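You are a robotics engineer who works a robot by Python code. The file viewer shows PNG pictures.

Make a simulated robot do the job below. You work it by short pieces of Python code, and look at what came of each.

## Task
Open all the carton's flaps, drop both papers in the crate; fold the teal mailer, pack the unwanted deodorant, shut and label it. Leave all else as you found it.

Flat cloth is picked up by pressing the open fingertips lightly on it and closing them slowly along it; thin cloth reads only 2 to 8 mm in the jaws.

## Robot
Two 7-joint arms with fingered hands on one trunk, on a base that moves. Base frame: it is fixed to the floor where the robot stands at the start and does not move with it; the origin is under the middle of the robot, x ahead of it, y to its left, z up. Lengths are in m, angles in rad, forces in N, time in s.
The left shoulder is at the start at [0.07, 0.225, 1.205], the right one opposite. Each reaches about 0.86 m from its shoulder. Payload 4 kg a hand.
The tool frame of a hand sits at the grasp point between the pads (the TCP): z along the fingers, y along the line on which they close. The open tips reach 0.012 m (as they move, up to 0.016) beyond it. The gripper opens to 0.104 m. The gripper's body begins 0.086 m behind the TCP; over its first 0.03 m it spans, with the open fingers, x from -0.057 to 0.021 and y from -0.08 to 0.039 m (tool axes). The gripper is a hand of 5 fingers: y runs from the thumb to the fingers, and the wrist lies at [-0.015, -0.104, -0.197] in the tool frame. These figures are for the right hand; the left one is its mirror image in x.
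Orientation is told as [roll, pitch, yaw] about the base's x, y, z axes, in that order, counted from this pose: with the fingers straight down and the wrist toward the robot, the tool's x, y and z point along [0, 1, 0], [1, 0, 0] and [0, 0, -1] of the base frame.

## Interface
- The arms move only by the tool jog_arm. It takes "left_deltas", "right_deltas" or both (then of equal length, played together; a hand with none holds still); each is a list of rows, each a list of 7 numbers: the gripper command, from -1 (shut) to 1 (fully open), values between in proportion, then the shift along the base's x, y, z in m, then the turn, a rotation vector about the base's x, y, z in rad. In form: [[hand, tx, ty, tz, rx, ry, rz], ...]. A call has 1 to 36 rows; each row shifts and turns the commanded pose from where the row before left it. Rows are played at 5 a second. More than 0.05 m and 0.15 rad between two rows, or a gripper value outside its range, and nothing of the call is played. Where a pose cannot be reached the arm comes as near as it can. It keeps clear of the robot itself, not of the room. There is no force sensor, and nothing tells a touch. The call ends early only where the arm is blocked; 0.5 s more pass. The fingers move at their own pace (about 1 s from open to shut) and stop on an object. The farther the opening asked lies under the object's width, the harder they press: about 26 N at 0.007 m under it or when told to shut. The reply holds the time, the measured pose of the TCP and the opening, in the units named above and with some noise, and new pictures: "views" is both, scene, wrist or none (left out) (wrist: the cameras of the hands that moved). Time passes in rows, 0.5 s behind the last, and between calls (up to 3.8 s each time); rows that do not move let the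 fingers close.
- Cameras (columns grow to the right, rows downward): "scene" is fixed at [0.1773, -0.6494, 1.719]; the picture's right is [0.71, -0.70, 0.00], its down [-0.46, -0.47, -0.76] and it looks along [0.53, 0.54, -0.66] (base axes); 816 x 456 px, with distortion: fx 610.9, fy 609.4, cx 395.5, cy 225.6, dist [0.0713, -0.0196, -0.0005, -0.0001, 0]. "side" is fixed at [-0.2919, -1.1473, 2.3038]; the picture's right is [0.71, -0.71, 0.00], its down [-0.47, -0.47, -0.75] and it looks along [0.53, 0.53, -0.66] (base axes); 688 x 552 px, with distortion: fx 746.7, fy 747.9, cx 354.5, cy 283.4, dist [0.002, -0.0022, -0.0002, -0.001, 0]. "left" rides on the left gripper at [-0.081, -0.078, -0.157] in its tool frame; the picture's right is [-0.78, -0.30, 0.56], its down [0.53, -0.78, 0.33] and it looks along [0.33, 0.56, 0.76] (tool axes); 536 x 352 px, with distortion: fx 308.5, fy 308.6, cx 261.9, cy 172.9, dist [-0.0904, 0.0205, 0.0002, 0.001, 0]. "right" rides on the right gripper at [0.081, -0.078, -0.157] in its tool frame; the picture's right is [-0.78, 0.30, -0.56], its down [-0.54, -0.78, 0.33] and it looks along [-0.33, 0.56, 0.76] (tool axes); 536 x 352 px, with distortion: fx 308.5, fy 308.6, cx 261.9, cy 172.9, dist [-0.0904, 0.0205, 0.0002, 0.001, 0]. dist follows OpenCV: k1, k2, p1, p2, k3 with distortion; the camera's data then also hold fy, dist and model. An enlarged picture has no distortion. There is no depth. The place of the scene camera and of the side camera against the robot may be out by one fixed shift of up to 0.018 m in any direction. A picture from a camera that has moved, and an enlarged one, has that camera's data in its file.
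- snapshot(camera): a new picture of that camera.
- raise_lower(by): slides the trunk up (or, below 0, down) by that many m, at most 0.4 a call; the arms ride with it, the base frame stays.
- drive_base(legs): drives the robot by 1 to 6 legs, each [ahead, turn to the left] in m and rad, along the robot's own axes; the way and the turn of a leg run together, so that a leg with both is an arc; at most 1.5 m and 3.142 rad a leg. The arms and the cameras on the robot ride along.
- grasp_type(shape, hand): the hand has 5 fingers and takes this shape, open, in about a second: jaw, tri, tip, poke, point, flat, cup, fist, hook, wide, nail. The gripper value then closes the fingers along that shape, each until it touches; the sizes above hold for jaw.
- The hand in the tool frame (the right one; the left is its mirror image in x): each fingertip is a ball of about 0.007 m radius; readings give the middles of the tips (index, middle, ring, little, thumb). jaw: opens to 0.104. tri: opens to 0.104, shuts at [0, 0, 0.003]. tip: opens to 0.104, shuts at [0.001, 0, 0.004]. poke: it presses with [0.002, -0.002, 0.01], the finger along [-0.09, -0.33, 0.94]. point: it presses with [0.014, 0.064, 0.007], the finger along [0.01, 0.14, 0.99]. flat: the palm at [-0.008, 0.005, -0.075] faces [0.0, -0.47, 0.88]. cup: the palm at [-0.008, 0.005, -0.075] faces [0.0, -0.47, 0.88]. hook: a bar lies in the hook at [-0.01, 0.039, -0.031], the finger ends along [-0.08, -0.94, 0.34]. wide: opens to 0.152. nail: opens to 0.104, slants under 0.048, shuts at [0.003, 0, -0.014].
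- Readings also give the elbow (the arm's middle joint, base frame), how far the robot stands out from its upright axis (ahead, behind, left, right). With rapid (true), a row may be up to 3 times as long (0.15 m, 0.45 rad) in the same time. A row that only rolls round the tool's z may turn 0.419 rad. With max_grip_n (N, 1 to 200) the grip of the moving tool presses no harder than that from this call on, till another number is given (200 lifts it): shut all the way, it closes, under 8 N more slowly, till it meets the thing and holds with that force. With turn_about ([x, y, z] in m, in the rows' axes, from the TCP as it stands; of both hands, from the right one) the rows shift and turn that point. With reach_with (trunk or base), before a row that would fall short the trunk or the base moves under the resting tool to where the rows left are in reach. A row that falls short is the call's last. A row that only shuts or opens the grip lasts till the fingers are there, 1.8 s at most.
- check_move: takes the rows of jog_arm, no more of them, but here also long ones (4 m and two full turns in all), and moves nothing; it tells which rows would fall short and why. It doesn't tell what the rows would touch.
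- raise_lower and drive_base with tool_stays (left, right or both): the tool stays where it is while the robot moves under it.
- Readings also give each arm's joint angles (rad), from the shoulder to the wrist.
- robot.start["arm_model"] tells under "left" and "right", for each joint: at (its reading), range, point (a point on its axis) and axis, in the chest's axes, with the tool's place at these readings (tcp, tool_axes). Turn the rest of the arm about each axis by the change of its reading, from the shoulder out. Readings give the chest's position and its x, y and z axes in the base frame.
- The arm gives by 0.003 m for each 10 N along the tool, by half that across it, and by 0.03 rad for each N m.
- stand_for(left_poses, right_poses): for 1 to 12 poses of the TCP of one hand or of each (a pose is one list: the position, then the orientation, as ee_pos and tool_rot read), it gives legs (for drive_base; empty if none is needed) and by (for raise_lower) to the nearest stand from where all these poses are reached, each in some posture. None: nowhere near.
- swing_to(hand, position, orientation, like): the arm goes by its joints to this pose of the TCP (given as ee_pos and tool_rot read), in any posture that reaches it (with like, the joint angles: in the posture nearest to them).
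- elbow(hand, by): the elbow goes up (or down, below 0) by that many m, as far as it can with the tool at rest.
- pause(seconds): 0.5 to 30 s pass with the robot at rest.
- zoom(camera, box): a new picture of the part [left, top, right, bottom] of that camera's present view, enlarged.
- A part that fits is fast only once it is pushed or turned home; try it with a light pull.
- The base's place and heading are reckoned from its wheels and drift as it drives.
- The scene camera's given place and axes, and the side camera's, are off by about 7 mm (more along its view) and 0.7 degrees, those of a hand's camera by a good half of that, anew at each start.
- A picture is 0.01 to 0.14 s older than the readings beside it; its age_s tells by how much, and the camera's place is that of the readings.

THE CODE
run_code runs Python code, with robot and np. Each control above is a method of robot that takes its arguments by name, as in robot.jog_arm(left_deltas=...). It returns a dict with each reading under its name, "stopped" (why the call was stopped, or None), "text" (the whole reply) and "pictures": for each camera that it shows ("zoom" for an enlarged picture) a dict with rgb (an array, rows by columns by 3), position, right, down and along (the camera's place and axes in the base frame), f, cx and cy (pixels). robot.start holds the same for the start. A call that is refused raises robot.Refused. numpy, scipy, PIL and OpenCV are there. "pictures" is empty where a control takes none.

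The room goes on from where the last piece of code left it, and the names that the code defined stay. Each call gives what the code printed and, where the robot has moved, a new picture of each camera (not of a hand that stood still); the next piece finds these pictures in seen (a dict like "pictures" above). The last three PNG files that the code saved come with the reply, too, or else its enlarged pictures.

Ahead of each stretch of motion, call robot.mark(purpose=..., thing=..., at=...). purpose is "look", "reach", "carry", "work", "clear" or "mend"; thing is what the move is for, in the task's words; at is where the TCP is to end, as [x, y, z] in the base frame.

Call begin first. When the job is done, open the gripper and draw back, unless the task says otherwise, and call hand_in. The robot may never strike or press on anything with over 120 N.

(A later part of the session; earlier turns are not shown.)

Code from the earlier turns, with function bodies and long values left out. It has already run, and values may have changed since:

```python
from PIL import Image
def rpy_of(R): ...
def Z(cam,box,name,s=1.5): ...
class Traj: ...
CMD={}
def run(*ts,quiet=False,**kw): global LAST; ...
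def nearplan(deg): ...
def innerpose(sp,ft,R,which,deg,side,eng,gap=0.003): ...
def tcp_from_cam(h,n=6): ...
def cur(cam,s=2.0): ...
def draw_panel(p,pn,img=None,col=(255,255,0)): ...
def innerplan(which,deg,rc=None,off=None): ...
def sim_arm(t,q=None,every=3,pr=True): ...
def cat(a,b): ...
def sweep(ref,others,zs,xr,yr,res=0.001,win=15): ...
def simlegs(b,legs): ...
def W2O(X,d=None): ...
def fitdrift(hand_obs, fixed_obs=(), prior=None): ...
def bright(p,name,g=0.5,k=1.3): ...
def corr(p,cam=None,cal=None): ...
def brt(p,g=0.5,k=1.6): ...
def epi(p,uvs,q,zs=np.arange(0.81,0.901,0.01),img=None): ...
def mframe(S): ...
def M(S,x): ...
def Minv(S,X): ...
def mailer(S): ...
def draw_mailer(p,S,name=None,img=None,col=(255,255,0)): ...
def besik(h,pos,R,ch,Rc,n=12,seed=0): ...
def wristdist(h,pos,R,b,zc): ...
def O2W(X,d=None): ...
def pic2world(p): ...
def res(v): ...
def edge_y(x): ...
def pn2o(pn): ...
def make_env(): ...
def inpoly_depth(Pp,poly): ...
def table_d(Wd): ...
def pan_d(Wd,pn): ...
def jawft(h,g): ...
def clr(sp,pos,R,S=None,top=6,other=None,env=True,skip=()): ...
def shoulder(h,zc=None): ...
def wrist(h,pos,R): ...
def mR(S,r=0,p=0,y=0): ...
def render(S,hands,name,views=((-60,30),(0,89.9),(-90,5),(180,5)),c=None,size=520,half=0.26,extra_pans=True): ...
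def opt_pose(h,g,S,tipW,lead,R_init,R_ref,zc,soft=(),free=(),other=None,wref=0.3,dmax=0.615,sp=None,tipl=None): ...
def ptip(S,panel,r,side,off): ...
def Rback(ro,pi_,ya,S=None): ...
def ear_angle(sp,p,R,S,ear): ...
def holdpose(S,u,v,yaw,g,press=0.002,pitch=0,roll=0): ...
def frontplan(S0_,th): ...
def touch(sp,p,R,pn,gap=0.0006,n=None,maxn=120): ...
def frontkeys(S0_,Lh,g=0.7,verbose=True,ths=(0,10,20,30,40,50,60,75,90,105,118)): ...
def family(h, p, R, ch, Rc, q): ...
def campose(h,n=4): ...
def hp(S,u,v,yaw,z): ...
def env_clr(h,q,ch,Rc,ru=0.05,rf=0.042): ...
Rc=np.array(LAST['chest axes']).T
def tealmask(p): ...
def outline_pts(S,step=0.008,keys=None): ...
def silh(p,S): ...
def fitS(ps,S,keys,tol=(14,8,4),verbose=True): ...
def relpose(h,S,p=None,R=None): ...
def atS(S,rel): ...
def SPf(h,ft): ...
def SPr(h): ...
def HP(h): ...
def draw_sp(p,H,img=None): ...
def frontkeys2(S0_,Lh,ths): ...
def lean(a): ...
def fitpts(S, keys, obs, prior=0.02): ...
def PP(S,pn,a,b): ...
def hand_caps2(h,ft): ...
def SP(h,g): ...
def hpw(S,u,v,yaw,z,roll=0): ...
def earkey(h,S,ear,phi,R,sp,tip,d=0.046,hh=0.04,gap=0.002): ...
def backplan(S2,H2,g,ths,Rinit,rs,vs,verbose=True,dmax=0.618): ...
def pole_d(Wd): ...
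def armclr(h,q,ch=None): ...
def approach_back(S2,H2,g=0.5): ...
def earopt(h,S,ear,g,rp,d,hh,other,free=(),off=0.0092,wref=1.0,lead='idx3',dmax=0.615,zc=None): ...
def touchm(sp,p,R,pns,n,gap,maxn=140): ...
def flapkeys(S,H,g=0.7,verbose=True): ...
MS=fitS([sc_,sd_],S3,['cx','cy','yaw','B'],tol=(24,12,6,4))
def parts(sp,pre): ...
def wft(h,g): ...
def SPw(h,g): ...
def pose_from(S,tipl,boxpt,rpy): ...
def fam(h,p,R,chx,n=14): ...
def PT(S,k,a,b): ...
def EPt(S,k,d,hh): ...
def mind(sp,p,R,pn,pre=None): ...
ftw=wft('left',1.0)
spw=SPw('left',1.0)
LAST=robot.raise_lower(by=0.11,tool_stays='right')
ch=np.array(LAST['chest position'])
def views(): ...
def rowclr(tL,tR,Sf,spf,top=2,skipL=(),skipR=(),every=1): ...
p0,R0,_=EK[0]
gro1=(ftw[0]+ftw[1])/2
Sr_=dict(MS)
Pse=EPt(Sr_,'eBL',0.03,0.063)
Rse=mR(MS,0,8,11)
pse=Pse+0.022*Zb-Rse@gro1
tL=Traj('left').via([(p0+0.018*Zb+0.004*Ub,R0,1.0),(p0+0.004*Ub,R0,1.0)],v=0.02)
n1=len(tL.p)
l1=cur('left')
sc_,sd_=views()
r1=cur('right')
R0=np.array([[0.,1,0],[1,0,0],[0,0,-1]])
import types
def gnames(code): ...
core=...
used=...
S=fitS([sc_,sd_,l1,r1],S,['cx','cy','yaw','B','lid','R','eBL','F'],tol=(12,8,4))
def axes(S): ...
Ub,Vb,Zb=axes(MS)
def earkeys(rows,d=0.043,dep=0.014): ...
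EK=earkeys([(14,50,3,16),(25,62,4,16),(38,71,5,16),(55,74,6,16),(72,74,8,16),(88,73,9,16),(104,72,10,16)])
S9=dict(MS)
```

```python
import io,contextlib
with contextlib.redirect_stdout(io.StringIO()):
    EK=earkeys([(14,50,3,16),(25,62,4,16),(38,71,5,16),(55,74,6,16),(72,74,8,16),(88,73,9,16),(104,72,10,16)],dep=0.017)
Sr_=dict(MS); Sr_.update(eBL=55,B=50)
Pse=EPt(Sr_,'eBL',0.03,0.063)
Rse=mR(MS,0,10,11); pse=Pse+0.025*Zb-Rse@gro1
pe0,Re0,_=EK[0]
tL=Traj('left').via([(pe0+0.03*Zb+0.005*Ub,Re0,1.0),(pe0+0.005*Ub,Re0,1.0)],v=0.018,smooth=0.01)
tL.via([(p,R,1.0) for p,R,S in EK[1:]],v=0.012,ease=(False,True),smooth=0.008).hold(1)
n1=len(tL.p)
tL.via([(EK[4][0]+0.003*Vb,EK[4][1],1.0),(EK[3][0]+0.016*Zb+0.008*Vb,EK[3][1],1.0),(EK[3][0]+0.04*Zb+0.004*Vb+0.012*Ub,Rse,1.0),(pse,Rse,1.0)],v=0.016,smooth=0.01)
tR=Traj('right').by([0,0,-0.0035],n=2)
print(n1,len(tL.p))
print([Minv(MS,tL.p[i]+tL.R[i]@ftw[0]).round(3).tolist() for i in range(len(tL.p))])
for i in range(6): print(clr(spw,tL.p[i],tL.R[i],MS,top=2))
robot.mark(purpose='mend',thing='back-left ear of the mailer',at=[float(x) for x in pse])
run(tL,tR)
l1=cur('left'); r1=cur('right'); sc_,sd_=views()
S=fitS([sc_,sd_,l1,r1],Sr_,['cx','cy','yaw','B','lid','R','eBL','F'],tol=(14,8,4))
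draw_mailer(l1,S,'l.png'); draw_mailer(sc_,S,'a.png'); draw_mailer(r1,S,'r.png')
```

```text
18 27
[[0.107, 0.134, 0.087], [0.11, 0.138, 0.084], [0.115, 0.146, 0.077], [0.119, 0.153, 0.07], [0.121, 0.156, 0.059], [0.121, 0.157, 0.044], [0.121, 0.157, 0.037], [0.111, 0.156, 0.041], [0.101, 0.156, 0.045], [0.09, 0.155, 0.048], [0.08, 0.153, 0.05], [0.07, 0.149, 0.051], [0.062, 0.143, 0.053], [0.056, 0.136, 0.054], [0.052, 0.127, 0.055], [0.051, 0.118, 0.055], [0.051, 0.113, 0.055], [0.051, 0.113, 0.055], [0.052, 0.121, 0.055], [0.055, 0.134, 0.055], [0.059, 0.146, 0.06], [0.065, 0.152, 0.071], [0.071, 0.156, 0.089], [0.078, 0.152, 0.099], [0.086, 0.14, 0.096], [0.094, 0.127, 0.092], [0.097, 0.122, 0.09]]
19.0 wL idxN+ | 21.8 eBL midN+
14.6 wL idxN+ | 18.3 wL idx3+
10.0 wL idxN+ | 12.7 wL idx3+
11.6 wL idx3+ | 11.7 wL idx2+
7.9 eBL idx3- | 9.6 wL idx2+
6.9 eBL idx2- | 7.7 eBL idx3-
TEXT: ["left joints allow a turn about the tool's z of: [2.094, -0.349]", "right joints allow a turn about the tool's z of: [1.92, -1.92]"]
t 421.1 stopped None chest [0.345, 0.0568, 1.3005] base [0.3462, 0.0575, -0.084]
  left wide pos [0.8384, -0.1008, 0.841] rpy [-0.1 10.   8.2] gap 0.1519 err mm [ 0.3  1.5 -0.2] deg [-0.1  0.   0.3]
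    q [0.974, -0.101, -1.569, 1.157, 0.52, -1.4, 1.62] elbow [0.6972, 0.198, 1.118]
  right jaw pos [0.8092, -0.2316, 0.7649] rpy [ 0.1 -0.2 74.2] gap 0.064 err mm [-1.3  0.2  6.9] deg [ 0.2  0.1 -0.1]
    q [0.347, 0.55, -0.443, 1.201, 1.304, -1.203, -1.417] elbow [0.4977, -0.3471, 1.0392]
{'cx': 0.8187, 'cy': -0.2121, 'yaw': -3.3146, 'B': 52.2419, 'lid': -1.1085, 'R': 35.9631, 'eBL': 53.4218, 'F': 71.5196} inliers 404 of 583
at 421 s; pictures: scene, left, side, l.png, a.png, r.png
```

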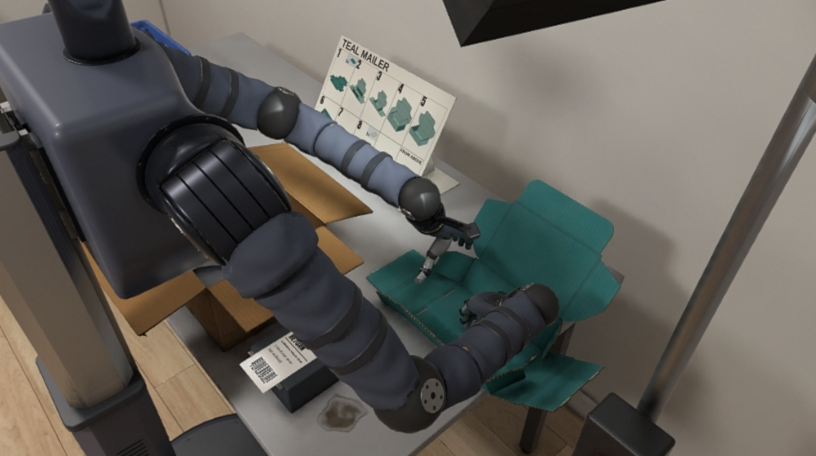

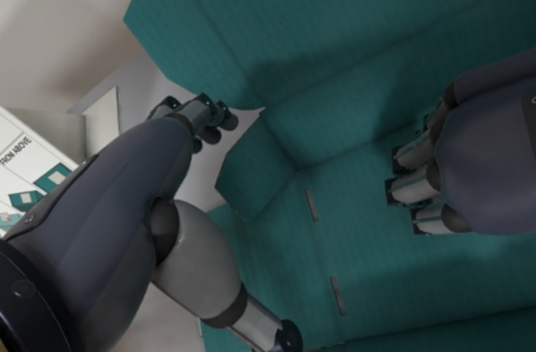

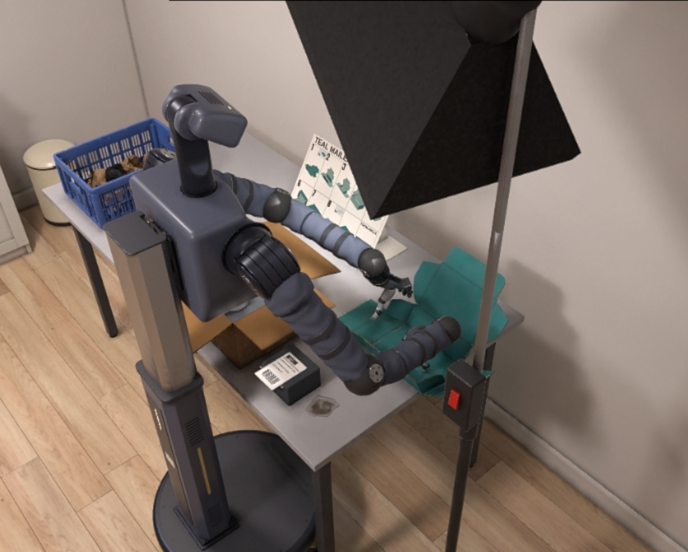

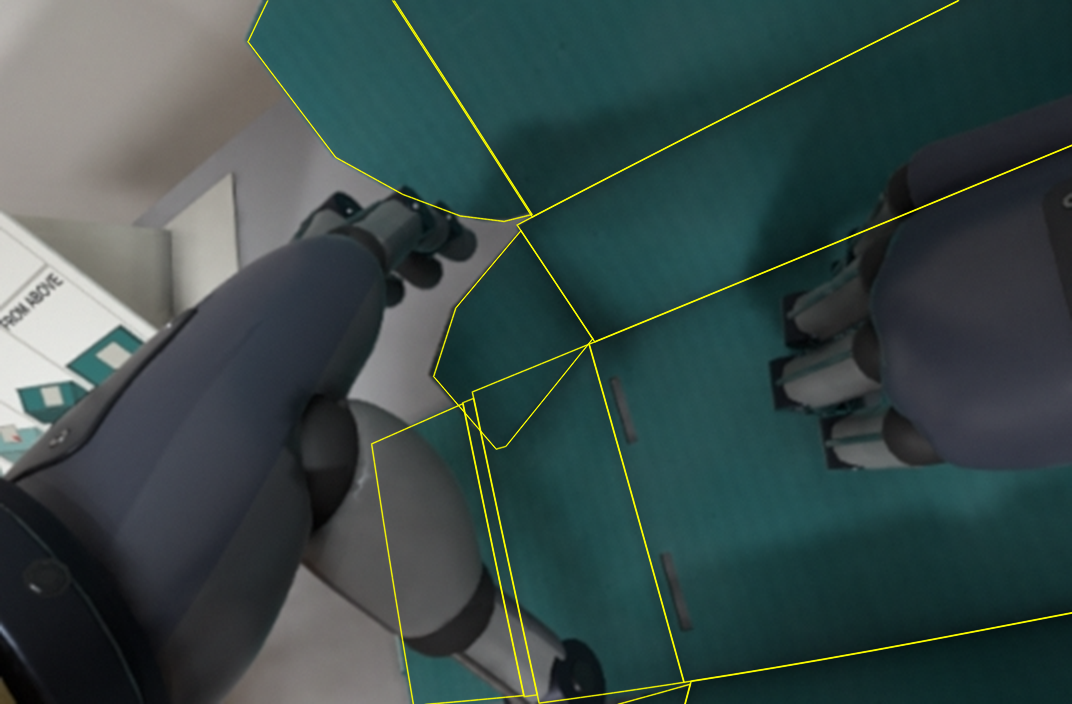

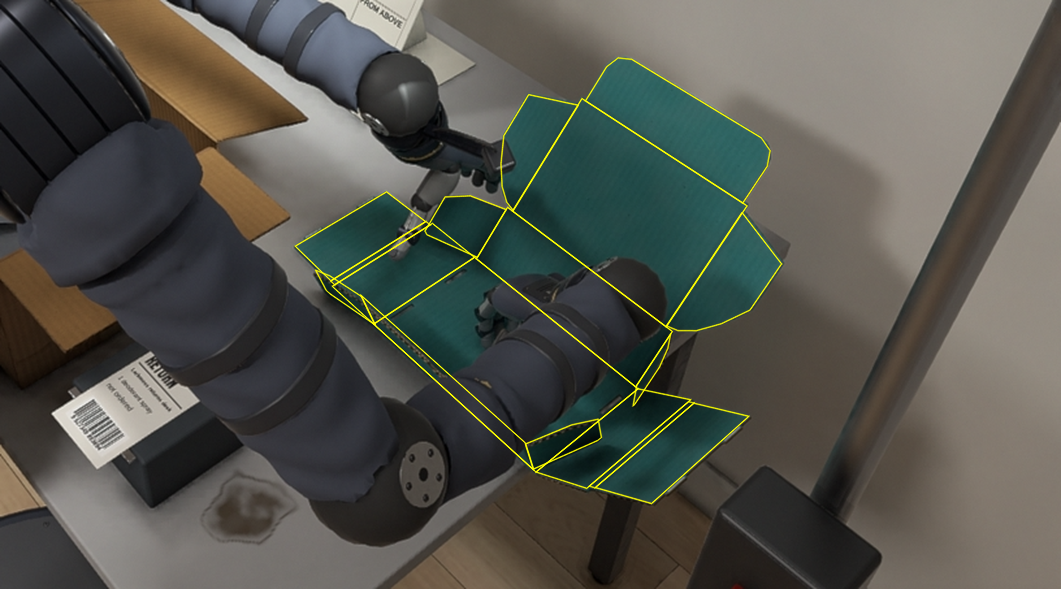

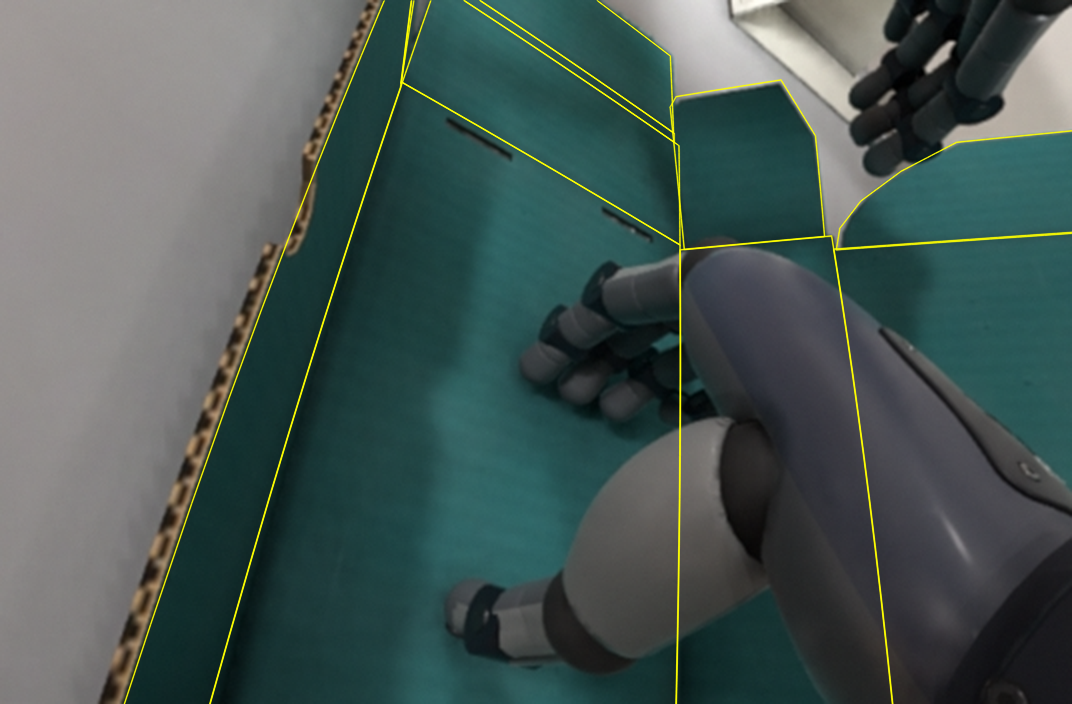

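```python
MS.update(S); Ub,Vb,Zb=axes(MS)
def seat(S,sp,ft,rpy,d,lat=0.0):
    R=mR(S,*rpy); P=EPt(S,'eBL',d,0.065-0.003*d/0.045)
    o,A,B,poly=mailer(S)['eBL']; nn=np.cross(A,B); nn[2]=0; nn/=np.linalg.norm(nn); nn*=np.sign(nn@Vb)
    gr=(ft[0]+ft[1])/2; p=P+lat*nn+0.02*Zb-R@gr; pn=mailer(S)['eBL']
    for k in range(150):
        if mind(sp,p,R,pn)<=0: break
        p=p-0.0002*Zb
    return p,R
DK=[]
for Bb,e,rp,pr in [(52,54,(0,10,11),0.002),(61,56,(0,10,11),0.003),(70,59,(0,10,11),0.003),(79,62,(0,10,12),0.004),(88,65,(0,9,12),0.004)]:
    S=dict(MS); S.update(B=Bb,eBL=e)
    p,R=seat(S,spw,ftw,rp,0.031)
    print(Bb,Minv(S,p+R@gro1).round(4),Minv(S,p+R@ftw[4]).round(3),clr(spw,p,R,S,top=6,other=HP('right')))
    DK.append((p-pr*Zb,R,S))
GR=DK[-1][0]+DK[-1][1]@gro1
for pit in (3,-3,-7):
    R=mR(MS,0,pit,13); p=GR-R@gro1
    print(pit,Minv(S,p+R@ftw[4]).round(3),clr(spw,p,R,S,top=4,skip=('eBL',),other=HP('right')))
r=fam('left',p,R,ch,8); print(r[0][0].round(2),r[-1][0].round(2),env_clr('left',r[0][0],ch,Rc))
```

```text
52 [0.093  0.1307 0.0766] [-0.067  0.096  0.107] 0.4 eBL mid3- | 7.0 eBL idx3+ | 7.8 eBL midN- | 9.0 eBL idxN+ | 10.6 eBL ring3- | 12.7 eBL mid2+
61 [0.082  0.1298 0.0773] [-0.078  0.095  0.108] 0.4 eBL mid3- | 5.4 eBL idx3+ | 6.7 eBL idxN+ | 7.3 eBL midN- | 11.5 eBL ring3- | 12.8 eBL mid2+
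70 [0.0706 0.1285 0.0764] [-0.09   0.093  0.107] 0.4 eBL mid3- | 3.9 eBL idx3+ | 4.3 eBL idxN- | 6.9 eBL midN- | 12.4 eBL ring3- | 12.9 eBL mid2-
79 [0.0591 0.1271 0.074 ] [-0.101  0.089  0.104] 0.4 eBL mid3- | 2.0 eBL idxN- | 2.6 eBL idx3+ | 6.7 eBL midN- | 12.8 eBL mid2- | 13.3 eBL ring3-
88 [0.0481 0.1256 0.0705] [-0.112  0.087  0.098] 0.4 eBL idxN- | 0.9 eBL mid3- | 1.9 eBL idx3+ | 6.6 eBL midN- | 13.1 eBL mid2- | 14.6 eBL ring3-
3 [-0.113  0.084  0.077] 13.1 F th3- | 16.0 B idxN+ | 17.7 wL idxN+ | 18.9 B idx3+
-3 [-0.114  0.084  0.059] 5.6 F th2- | 5.8 F th3- | 15.8 B idxN+ | 17.1 wL idxN+
-7 [-0.113  0.084  0.048] -0.9 F th2- | 1.7 F th3- | 15.7 B idxN+ | 16.8 wL idxN+
[ 0.21 -0.32 -0.88  1.16 -0.77 -1.28  1.29] [ 0.49 -0.18 -1.29  1.16 -0.35 -1.45  1.57] (32, 'cartR')
at 421 s; pictures: none, as the robot has not moved
```

```python
DK=[]
for Bb,e,rp,pr in [(52,54,(0,8,11),0.002),(61,56,(0,7,11),0.003),(70,59,(0,6,11),0.003),(79,62,(0,6,12),0.004),(88,65,(0,5,12),0.004)]:
    S=dict(MS); S.update(B=Bb,eBL=e)
    p,R=seat(S,spw,ftw,rp,0.031); DK.append((p-pr*Zb,R,S))
GR=DK[-1][0]+DK[-1][1]@gro1
Rh=mR(MS,0,-5,12)
tL=Traj('left').via([(DK[0][0]+0.006*Zb,DK[0][1],1.0),(DK[0][0],DK[0][1],1.0)],v=0.008,smooth=0.004)
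tL.via([(p,R,1.0) for p,R,S in DK[1:]],v=0.007,ease=(False,True),smooth=0.006)
for s in (0.25,0.6,0.88,1.0):
    R=mR(MS,0,5-10*s,12); tL.add(GR-R@gro1,R,1.0)
print([Minv(MS,tL.p[i]+tL.R[i]@gro1).round(3).tolist() for i in range(len(tL.p))])
robot.mark(purpose='work',thing='back and front walls of the mailer',at=[float(x) for x in tL.p[-1]])
run(tL)
print(LAST['left_fingertips'])
l1=cur('left'); r1=cur('right'); sc_,sd_=views()
S=dict(DK[-1][2]); S['R']=10
S=fitS([sc_,sd_,l1,r1],S,['cx','cy','yaw','B','lid','R','eBL','F'],tol=(14,8,4))
draw_mailer(l1,S,'l.png'); draw_mailer(sc_,S,'a.png'); draw_mailer(r1,S,'r.png')
```

```text
[[0.095, 0.129, 0.089], [0.094, 0.13, 0.087], [0.093, 0.13, 0.082], [0.093, 0.131, 0.077], [0.093, 0.131, 0.075], [0.087, 0.13, 0.074], [0.081, 0.13, 0.074], [0.074, 0.129, 0.074], [0.068, 0.128, 0.073], [0.062, 0.127, 0.071], [0.056, 0.127, 0.069], [0.051, 0.126, 0.067], [0.048, 0.126, 0.066], [0.048, 0.126, 0.066], [0.048, 0.126, 0.066], [0.048, 0.126, 0.066], [0.048, 0.126, 0.066]]
TEXT: ["left joints allow a turn about the tool's z of: [1.571, -0.175]"]
t 424.6 stopped None chest [0.3436, 0.0586, 1.3029] base [0.3462, 0.0575, -0.084]
  left wide pos [0.7916, -0.1038, 0.8024] rpy [-0.3 -5.1  8.8] gap 0.1517 err mm [-2.5  0.4  6.1] deg [-0.3 -0.2  0.1]
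    q [0.744, -0.138, -1.616, 1.21, 0.035, -1.499, 1.791] elbow [0.6459, 0.1928, 1.0648]
[[-0.0063, 0.0822, -0.0133], [0.0106, 0.0833, -0.0127], [0.0265, 0.0836, -0.0172], [0.0459, 0.078, -0.0382], [0.001, -0.0842, -0.016]]
{'cx': 0.819, 'cy': -0.2122, 'yaw': -3.4923, 'B': 83.6708, 'lid': -1.1073, 'R': 35.3566, 'eBL': 63.5381, 'F': 68.6871} inliers 398 of 588
at 425 s; pictures: scene, left, side, l.png, a.png, r.png
```

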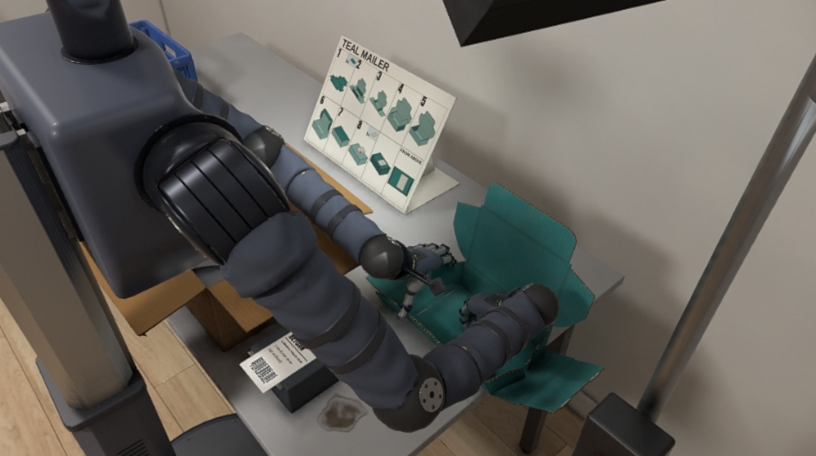

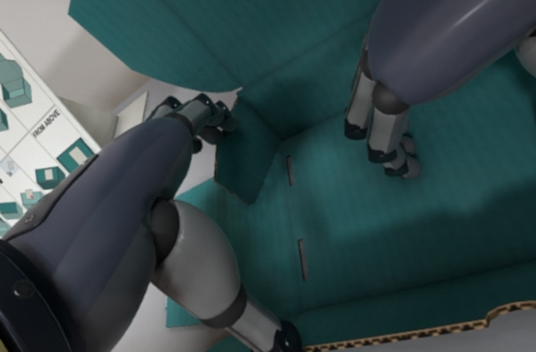

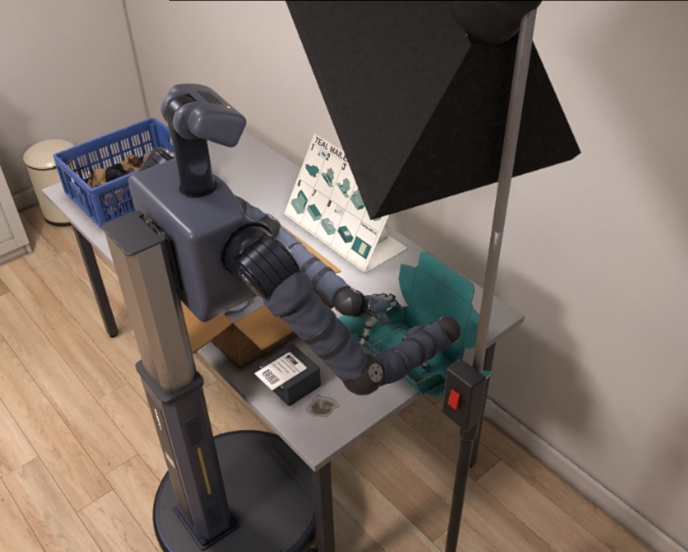

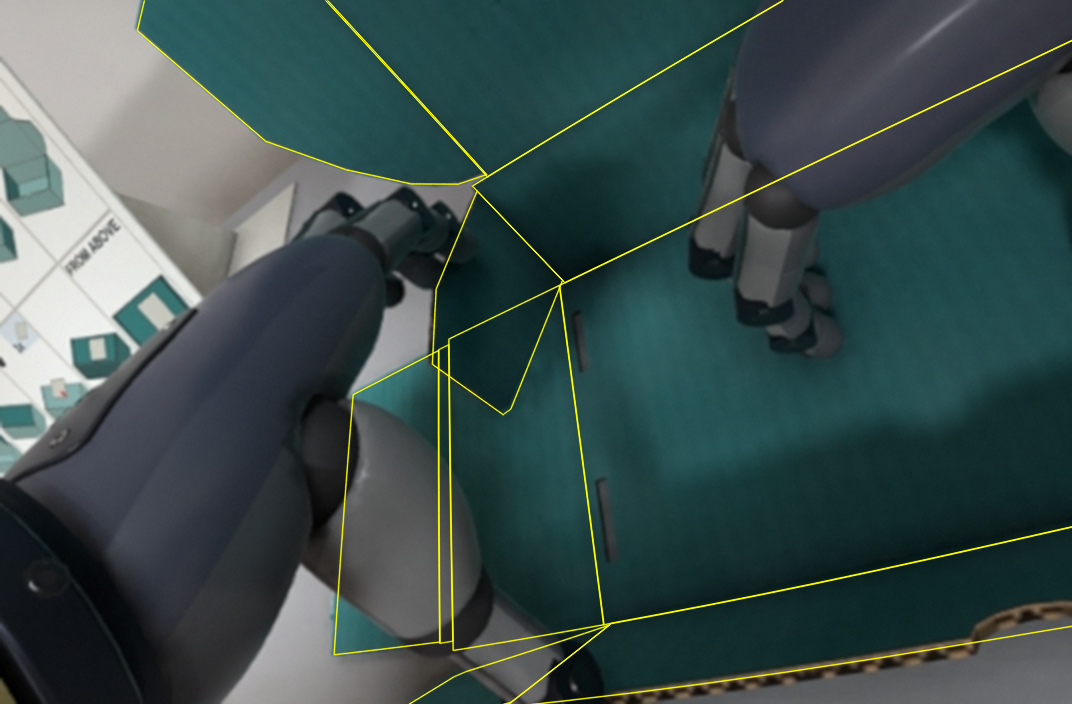

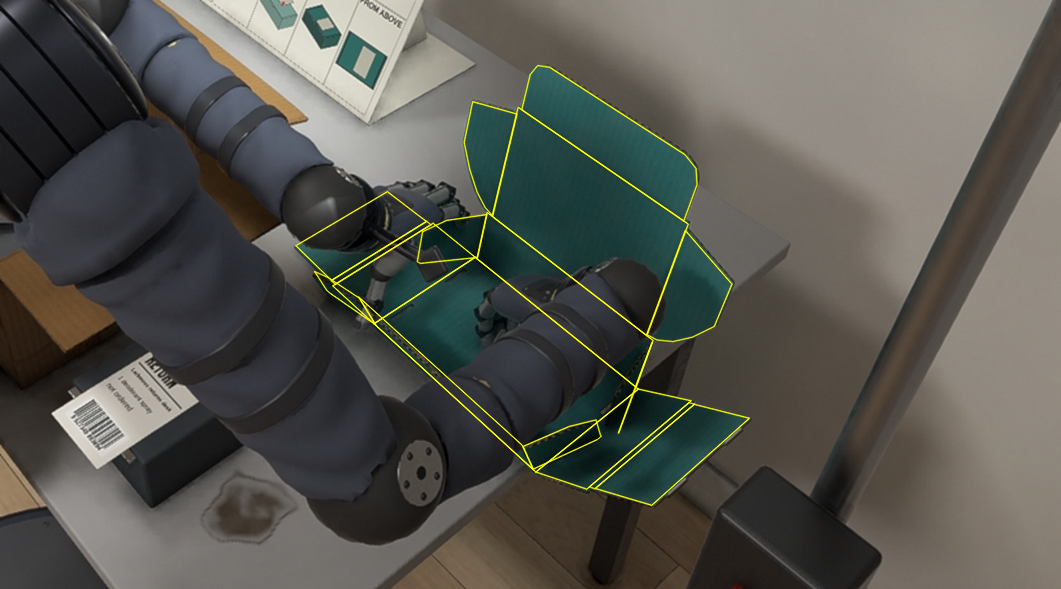

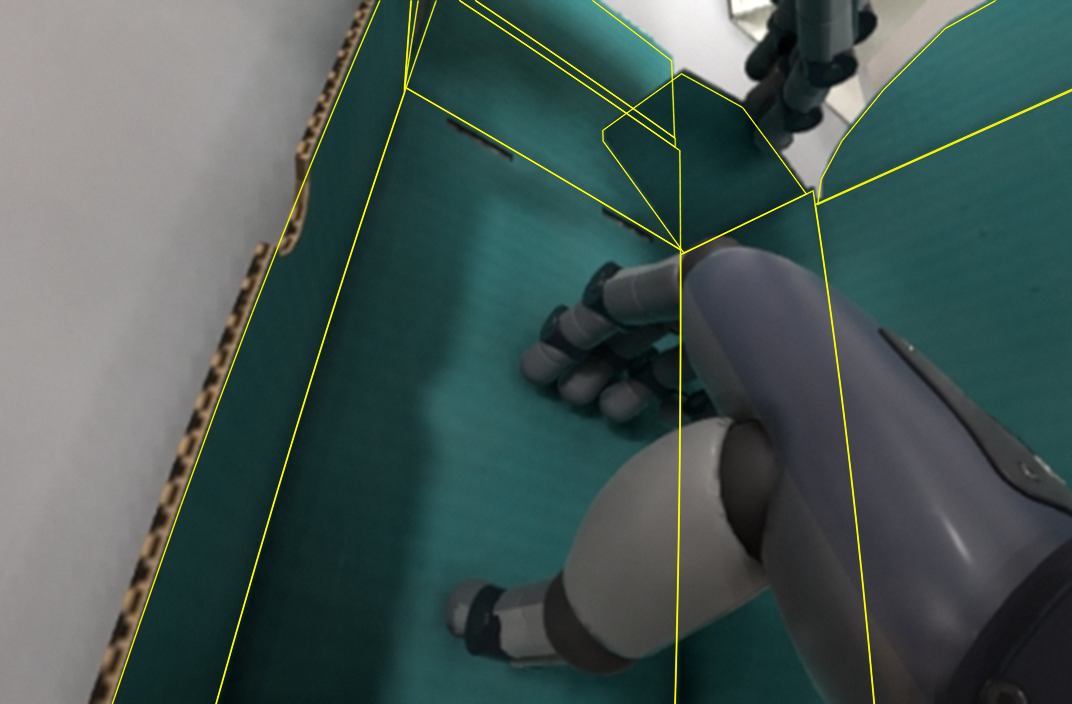

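```python
S5=dict(S)
r_0=robot.pause(seconds=0.5); LAST=r_0
print(LAST['left_ee_pos'],LAST['left_tool_rot'],CMD['left'][0],LAST['chest position'],LAST['left_elbow'],LAST['left_joint angles'])
H=HP('left'); fts=np.array(LAST['left_fingertips'])
print([Minv(S5,H[1]+H[2]@f).round(4).tolist() for f in fts])
print(clr(*H,S5,top=8,other=HP('right')))
print(env_clr('left',np.array(LAST['left_joint angles']),ch,Rc))
Z('scene',[400,235,480,335],'a.png',1.0); Z('left',[170,70,300,200],'b.png',1.2); Z('side',[350,280,420,345],'c.png',1.0)
```

```text
[0.7916, -0.1037, 0.8023] [-0.006, -0.089, 0.153] [ 0.7941 -0.1042  0.7963] [0.3437, 0.0586, 1.3027] [0.6459, 0.1928, 1.0648] [0.744, -0.138, -1.616, 1.21, 0.037, -1.499, 1.789]
[[0.0462, 0.1177, 0.0716], [0.0438, 0.1345, 0.071], [0.0403, 0.15, 0.0754], [0.0289, 0.1675, 0.0957], [-0.1172, 0.0882, 0.0597]]
-2.2 eBL mid3- | 2.5 eBL idxN+ | 4.2 eBL midN- | 4.4 eBL idx3+ | 7.7 F th3- | 8.3 F th2- | 10.9 eBL mid2+ | 11.4 eBL ring3-
(68, 'cartR')
at 427 s; pictures: scene, side, a.png, b.png, c.png
```

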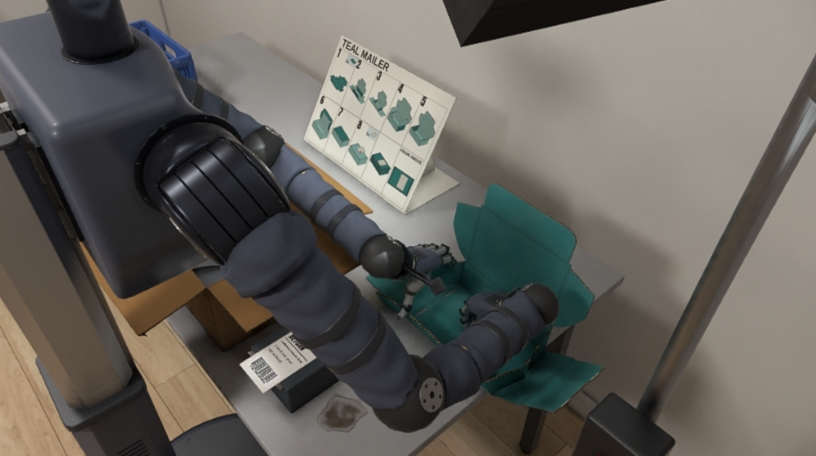

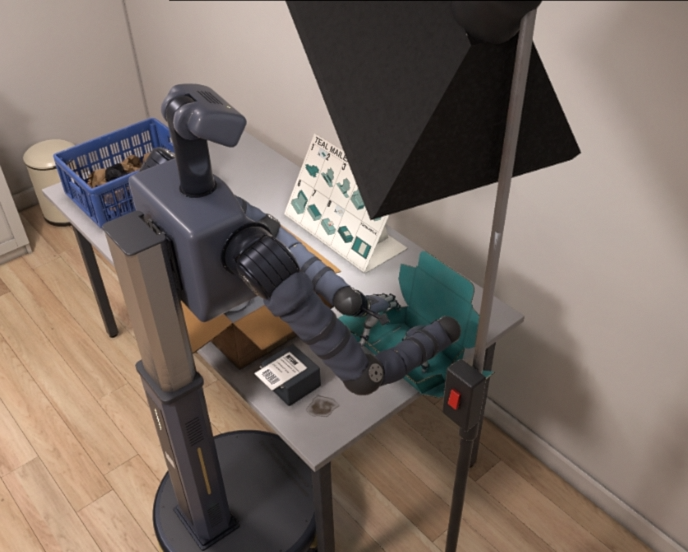

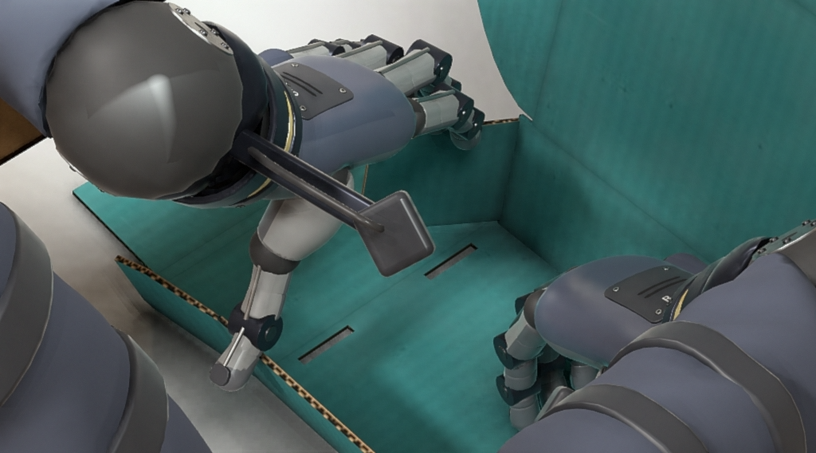

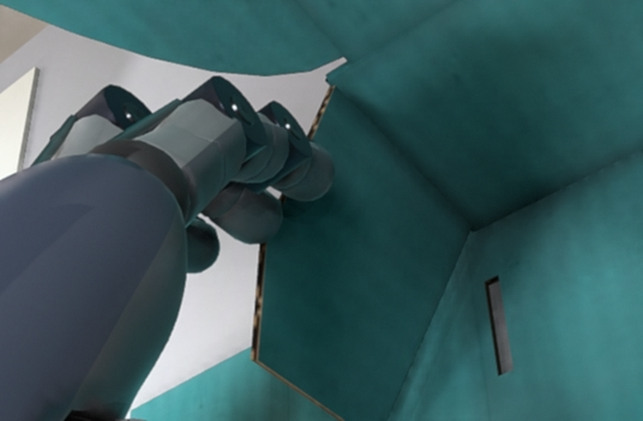

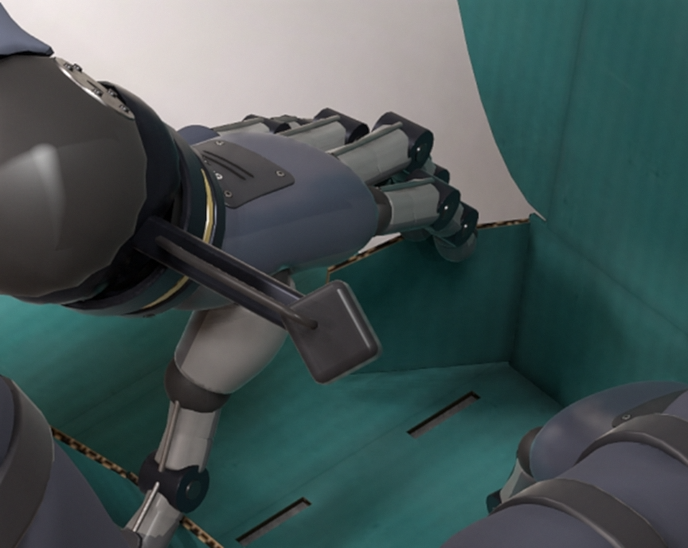

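```python
GR2=GR-0.004*Ub
g_=0.82
groA=gro1+np.array([0,-0.076*(1-g_)/2,0.0022])
tL=Traj('left')
for s in (1/3,2/3,1.0):
    gr_=gro1+(groA-gro1)*s; tL.add(GR+(GR2-GR)*s-Rh@gr_,Rh,1-(1-g_)*s)
robot.mark(purpose='work',thing='front wall of the mailer',at=[float(x) for x in tL.p[-1]])
run(tL)
print(LAST['left_fingertips'])
H=HP('left'); fts=np.array(LAST['left_fingertips'])
print([Minv(S5,H[1]+H[2]@f).round(4).tolist() for f in fts])
l1=cur('left'); r1=cur('right'); sc_,sd_=views()
S=fitS([sc_,sd_,l1,r1],S5,['cx','cy','yaw','B','lid','R','eBL','F'],tol=(14,8,4))
Z('side',[380,330,480,420],'c.png',1.0)
```

```text
TEXT: ["left joints allow a turn about the tool's z of: [1.571, -0.175]"]
t 428.1 stopped None chest [0.3441, 0.0583, 1.3027] base [0.3462, 0.0575, -0.084]
  left wide pos [0.796, -0.1047, 0.8027] rpy [-0.2 -4.8  8.9] gap 0.1516 err mm [-0.7 -1.7  3.6] deg [-0.3  0.2  0.2]
    q [0.747, -0.134, -1.609, 1.21, 0.045, -1.496, 1.782] elbow [0.646, 0.189, 1.0632]
[[-0.0066, 0.0799, -0.0116], [0.0113, 0.0829, -0.0151], [0.0273, 0.0781, -0.0119], [0.0437, 0.073, -0.0314], [-0.0003, -0.0836, -0.0154]]
[[0.0487, 0.1165, 0.0696], [0.0475, 0.1345, 0.0733], [0.0397, 0.1492, 0.0696], [0.0296, 0.1638, 0.0886], [-0.112, 0.0875, 0.0598]]
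{'cx': 0.8191, 'cy': -0.2121, 'yaw': -3.453, 'B': 82.6484, 'lid': -1.3553, 'R': 35.2563, 'eBL': 59.1259, 'F': 71.3041} inliers 404 of 586
at 428 s; pictures: scene, side, c.png
```

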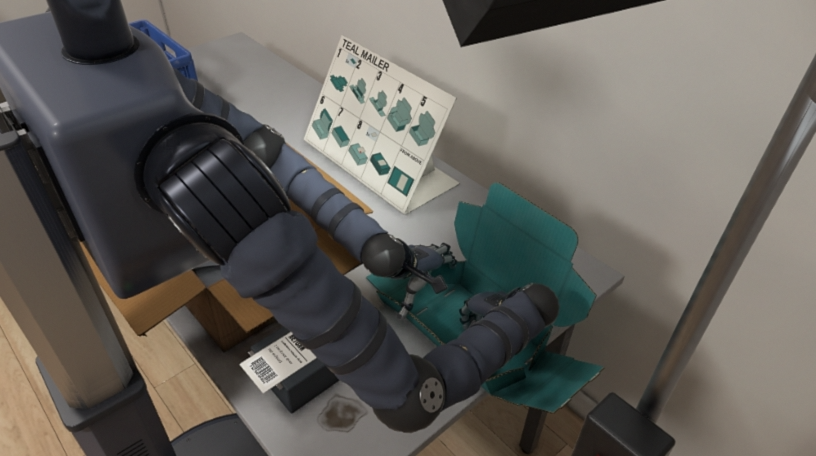

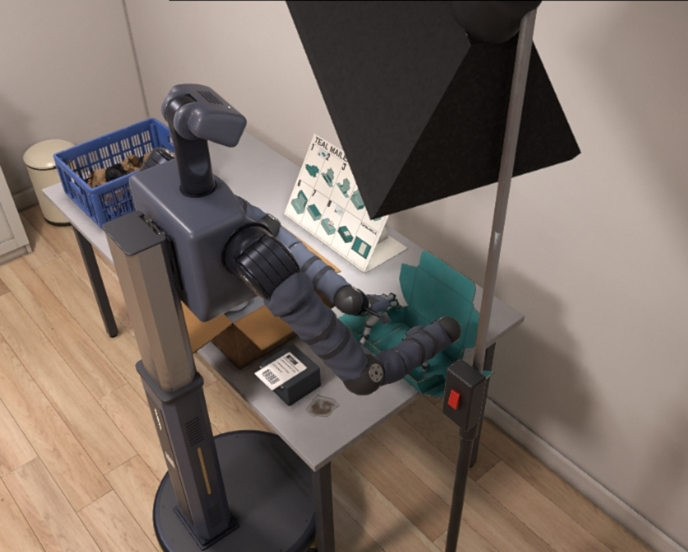

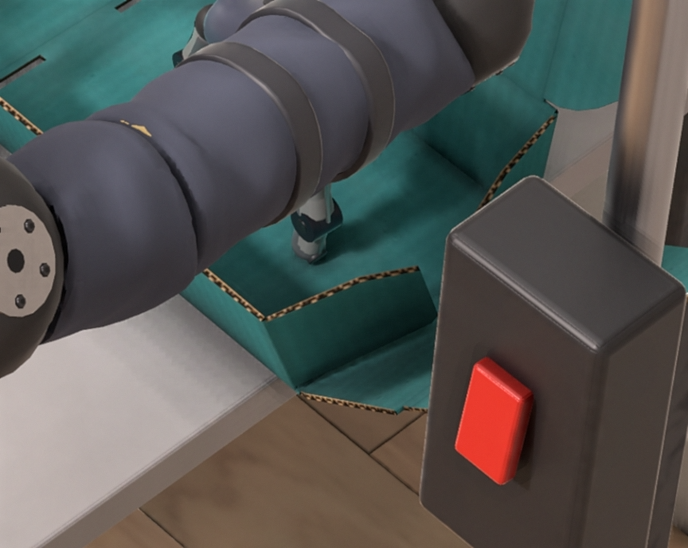

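```python
print(LAST['text'][:600])
a_=Z('scene',[405,280,455,325],'a.png',1.0); b_=Z('left',[230,270,380,352],'b.png',1.4)
c_=Z('side',[345,305,385,340],None,1.0)
im=draw_sp(c_,HP('left')); im=draw_mailer(c_,S,None,img=im); Image.fromarray(np.array(im)).save('c.png')
print(clr(*HP('left'),S,top=8))
```

```text
time_s: 428.1
left_ee_pos: [0.796, -0.1047, 0.8027]
left_tool_rot: [-0.004, -0.083, 0.156]
left_finger_gap: 0.1516
left_shape: wide
left_fingertips: [[-0.0066, 0.0799, -0.0116], [0.0113, 0.0829, -0.0151], [0.0273, 0.0781, -0.0119], [0.0437, 0.073, -0.0314], [-0.0003, -0.0836, -0.0154]]
left_joint angles: [0.747, -0.134, -1.609, 1.21, 0.045, -1.496, 1.782]
left_elbow: [0.646, 0.189, 1.0632]
right_ee_pos: [0.8089, -0.2315, 0.7649]
right_tool_rot: [-0.003, -0.005, 1.295]
right_finger_gap: 0.0643
right_shape: jaw
right_fingertips: [[0.0062, 0.0383, 0.0043], [-0.0115, 0.0393, 0.0029], [-0.0277, 0.0
-0.9 eBL mid3- | 3.0 eBL midN- | 3.5 eBL idxN+ | 3.8 eBL ring3- | 5.2 F th3- | 6.1 F th2- | 6.5 eBL idx3+ | 11.1 eBL ringN-
at 428 s; pictures: a.png, b.png, c.png
```

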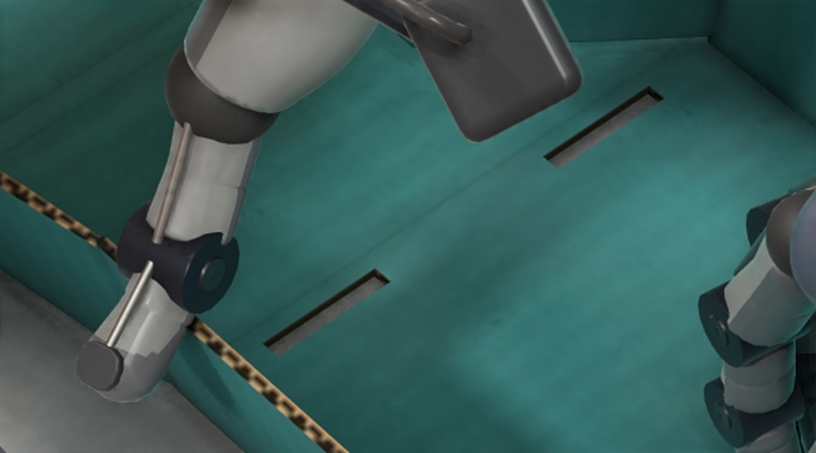

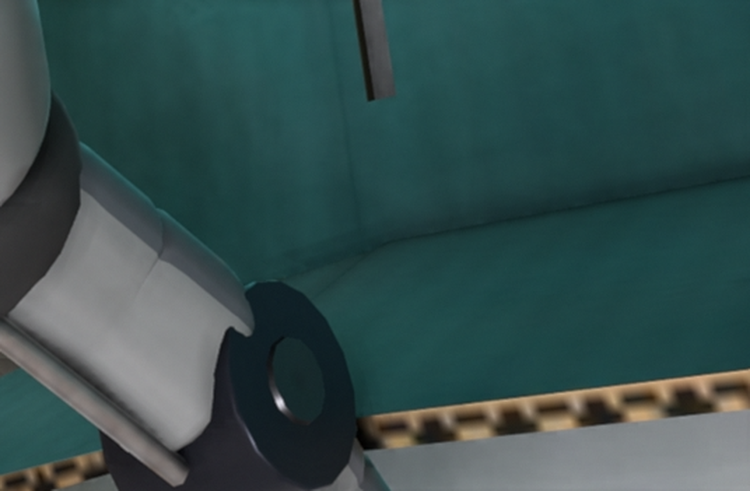

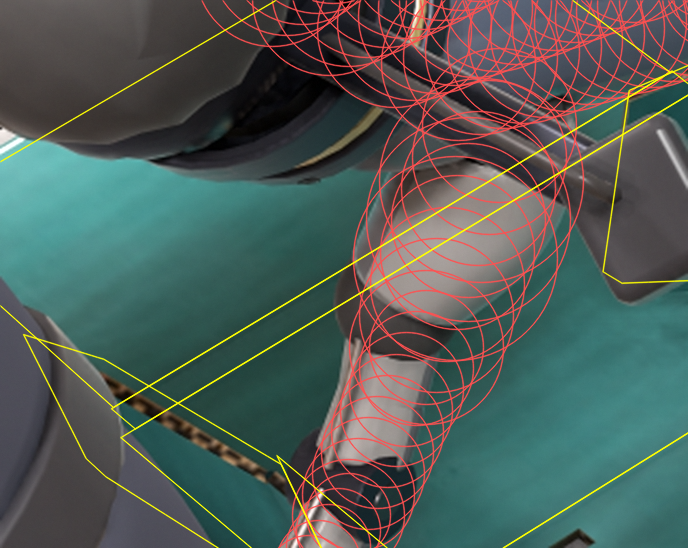

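```python
tL=Traj('left').hold(1,g=0.55).hold(3,g=0.55)
run(tL,max_grip_n=6)
print(LAST['left_fingertips'])
H=HP('left'); fts=np.array(LAST['left_fingertips'])
print([Minv(S5,H[1]+H[2]@f).round(4).tolist() for f in fts])
l1=cur('left'); r1=cur('right'); sc_,sd_=views()
S=fitS([sc_,sd_,l1,r1],S5,['cx','cy','yaw','B','lid','R','eBL','F'],tol=(14,8,4))
Z('scene',[400,235,480,335],'a.png',1.0);draw_mailer(r1,S,'r.png')
```

```text
TEXT: ["left joints allow a turn about the tool's z of: [1.571, -0.175]"]
t 429.2 stopped None chest [0.3441, 0.0584, 1.3027] base [0.3462, 0.0575, -0.084]
  left wide pos [0.7961, -0.1047, 0.8028] rpy [-0.2 -4.8  8.9] gap 0.1516 err mm [-0.6 -1.7  3.7] deg [-0.3  0.2  0.2]
    q [0.747, -0.134, -1.607, 1.208, 0.045, -1.496, 1.782] elbow [0.646, 0.189, 1.0632]
[[-0.0066, 0.0799, -0.0116], [0.0113, 0.0829, -0.0151], [0.0273, 0.0781, -0.0119], [0.0437, 0.073, -0.0314], [-0.0003, -0.0836, -0.0154]]
[[0.0488, 0.1165, 0.0697], [0.0476, 0.1345, 0.0734], [0.0398, 0.1492, 0.0697], [0.0297, 0.1638, 0.0887], [-0.1119, 0.0875, 0.0599]]
{'cx': 0.8191, 'cy': -0.212, 'yaw': -3.4612, 'B': 82.4909, 'lid': -1.3002, 'R': 35.2322, 'eBL': 59.3406, 'F': 71.3915} inliers 400 of 587
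at 434 s; pictures: scene, side, a.png, r.png
```

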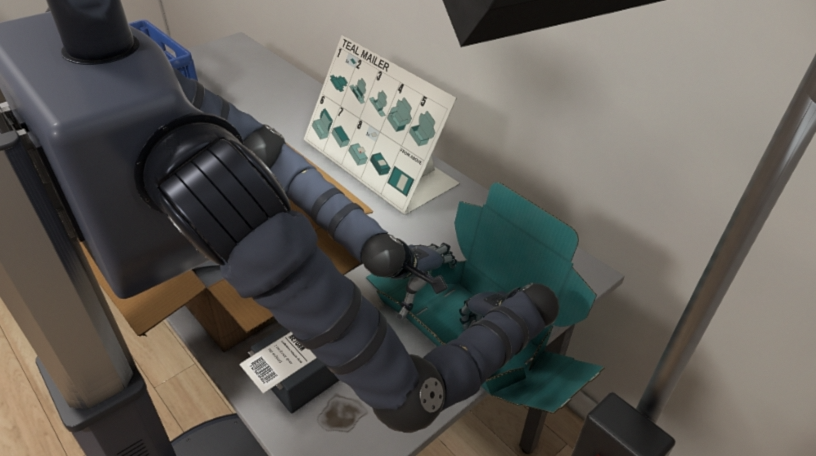

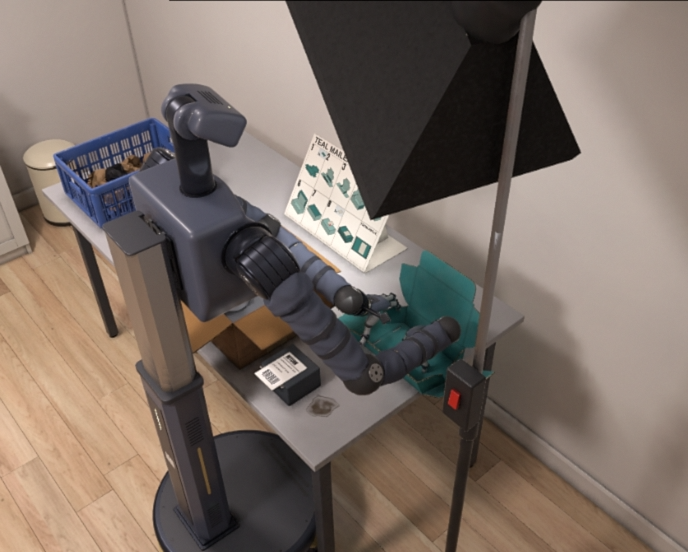

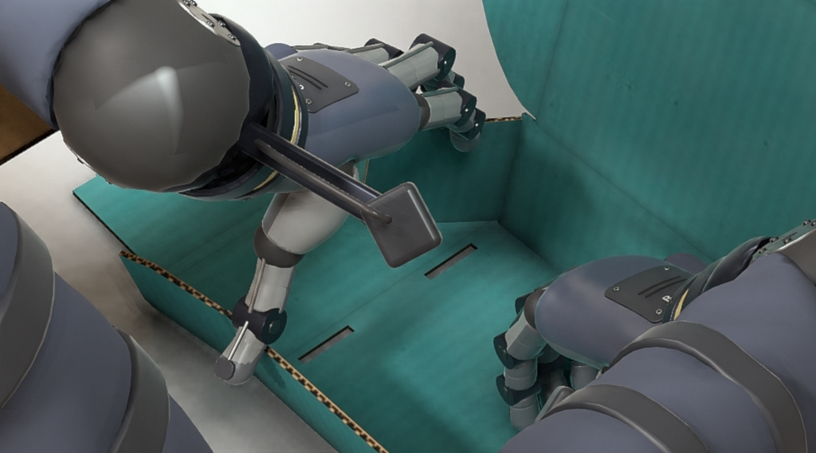

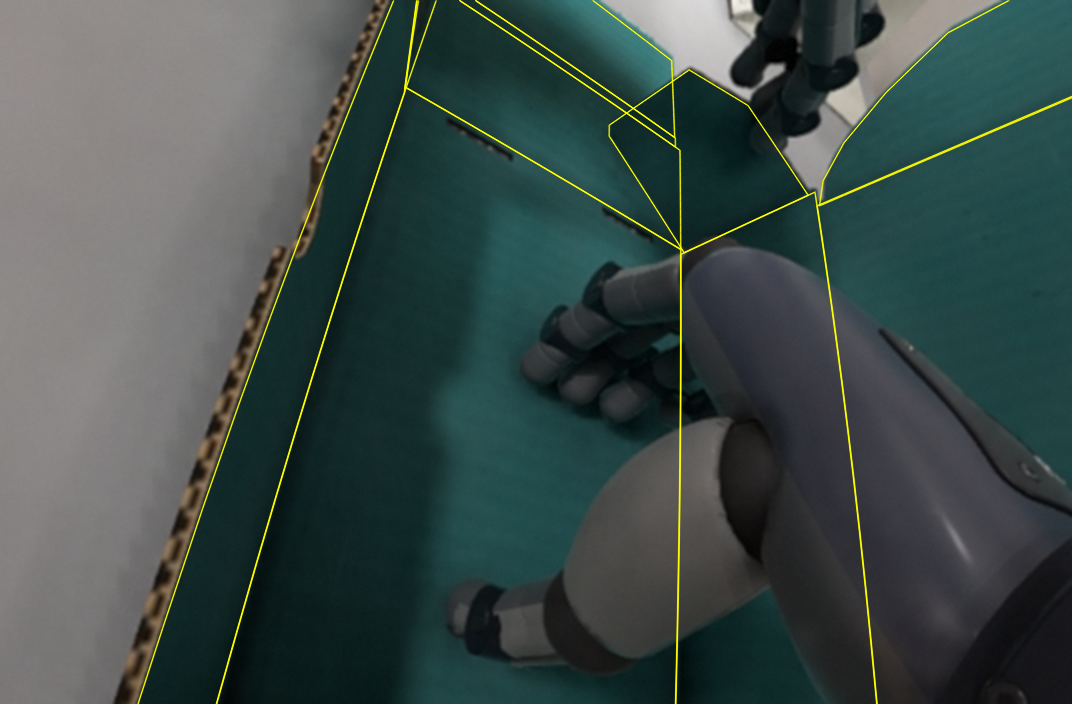

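```python
tL=Traj('left').hold(1,g=1.0).hold(1,g=0.5).hold(3,g=0.5)
run(tL,max_grip_n=6)
print(LAST['left_fingertips'])
H=HP('left'); fts=np.array(LAST['left_fingertips'])
print([Minv(S5,H[1]+H[2]@f).round(4).tolist() for f in fts])
l1=cur('left'); r1=cur('right'); sc_,sd_=views()
S=fitS([sc_,sd_,l1,r1],S5,['cx','cy','yaw','B','lid','R','eBL','F'],tol=(14,8,4))
Z('scene',[400,235,480,335],'a.png',1.0);draw_mailer(r1,S,'r.png')
```

```text
TEXT: ["left joints allow a turn about the tool's z of: [1.571, -0.175]"]
t 435.3 stopped None chest [0.3441, 0.0584, 1.3027] base [0.3462, 0.0575, -0.084]
  left wide pos [0.7961, -0.105, 0.8032] rpy [-0.6 -4.6  8.8] gap 0.1476 err mm [-0.6 -2.   4.1] deg [-0.6  0.3  0.1]
    q [0.747, -0.134, -1.607, 1.21, 0.045, -1.496, 1.78] elbow [0.6481, 0.1922, 1.0652]
[[-0.0067, 0.0713, -0.0061], [0.011, 0.0842, -0.0144], [0.0284, 0.0732, -0.0094], [0.0439, 0.0704, -0.0288], [0.0014, -0.0827, -0.0148]]
[[0.041, 0.1142, 0.0637], [0.0491, 0.1342, 0.0729], [0.0351, 0.1489, 0.0668], [0.0276, 0.1633, 0.0858], [-0.1114, 0.0893, 0.06]]
{'cx': 0.8187, 'cy': -0.2121, 'yaw': -3.3844, 'B': 80.4319, 'lid': -0.9607, 'R': 35.2974, 'eBL': 65.225, 'F': 72.8258} inliers 417 of 593
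at 436 s; pictures: scene, left, side, a.png, r.png
```

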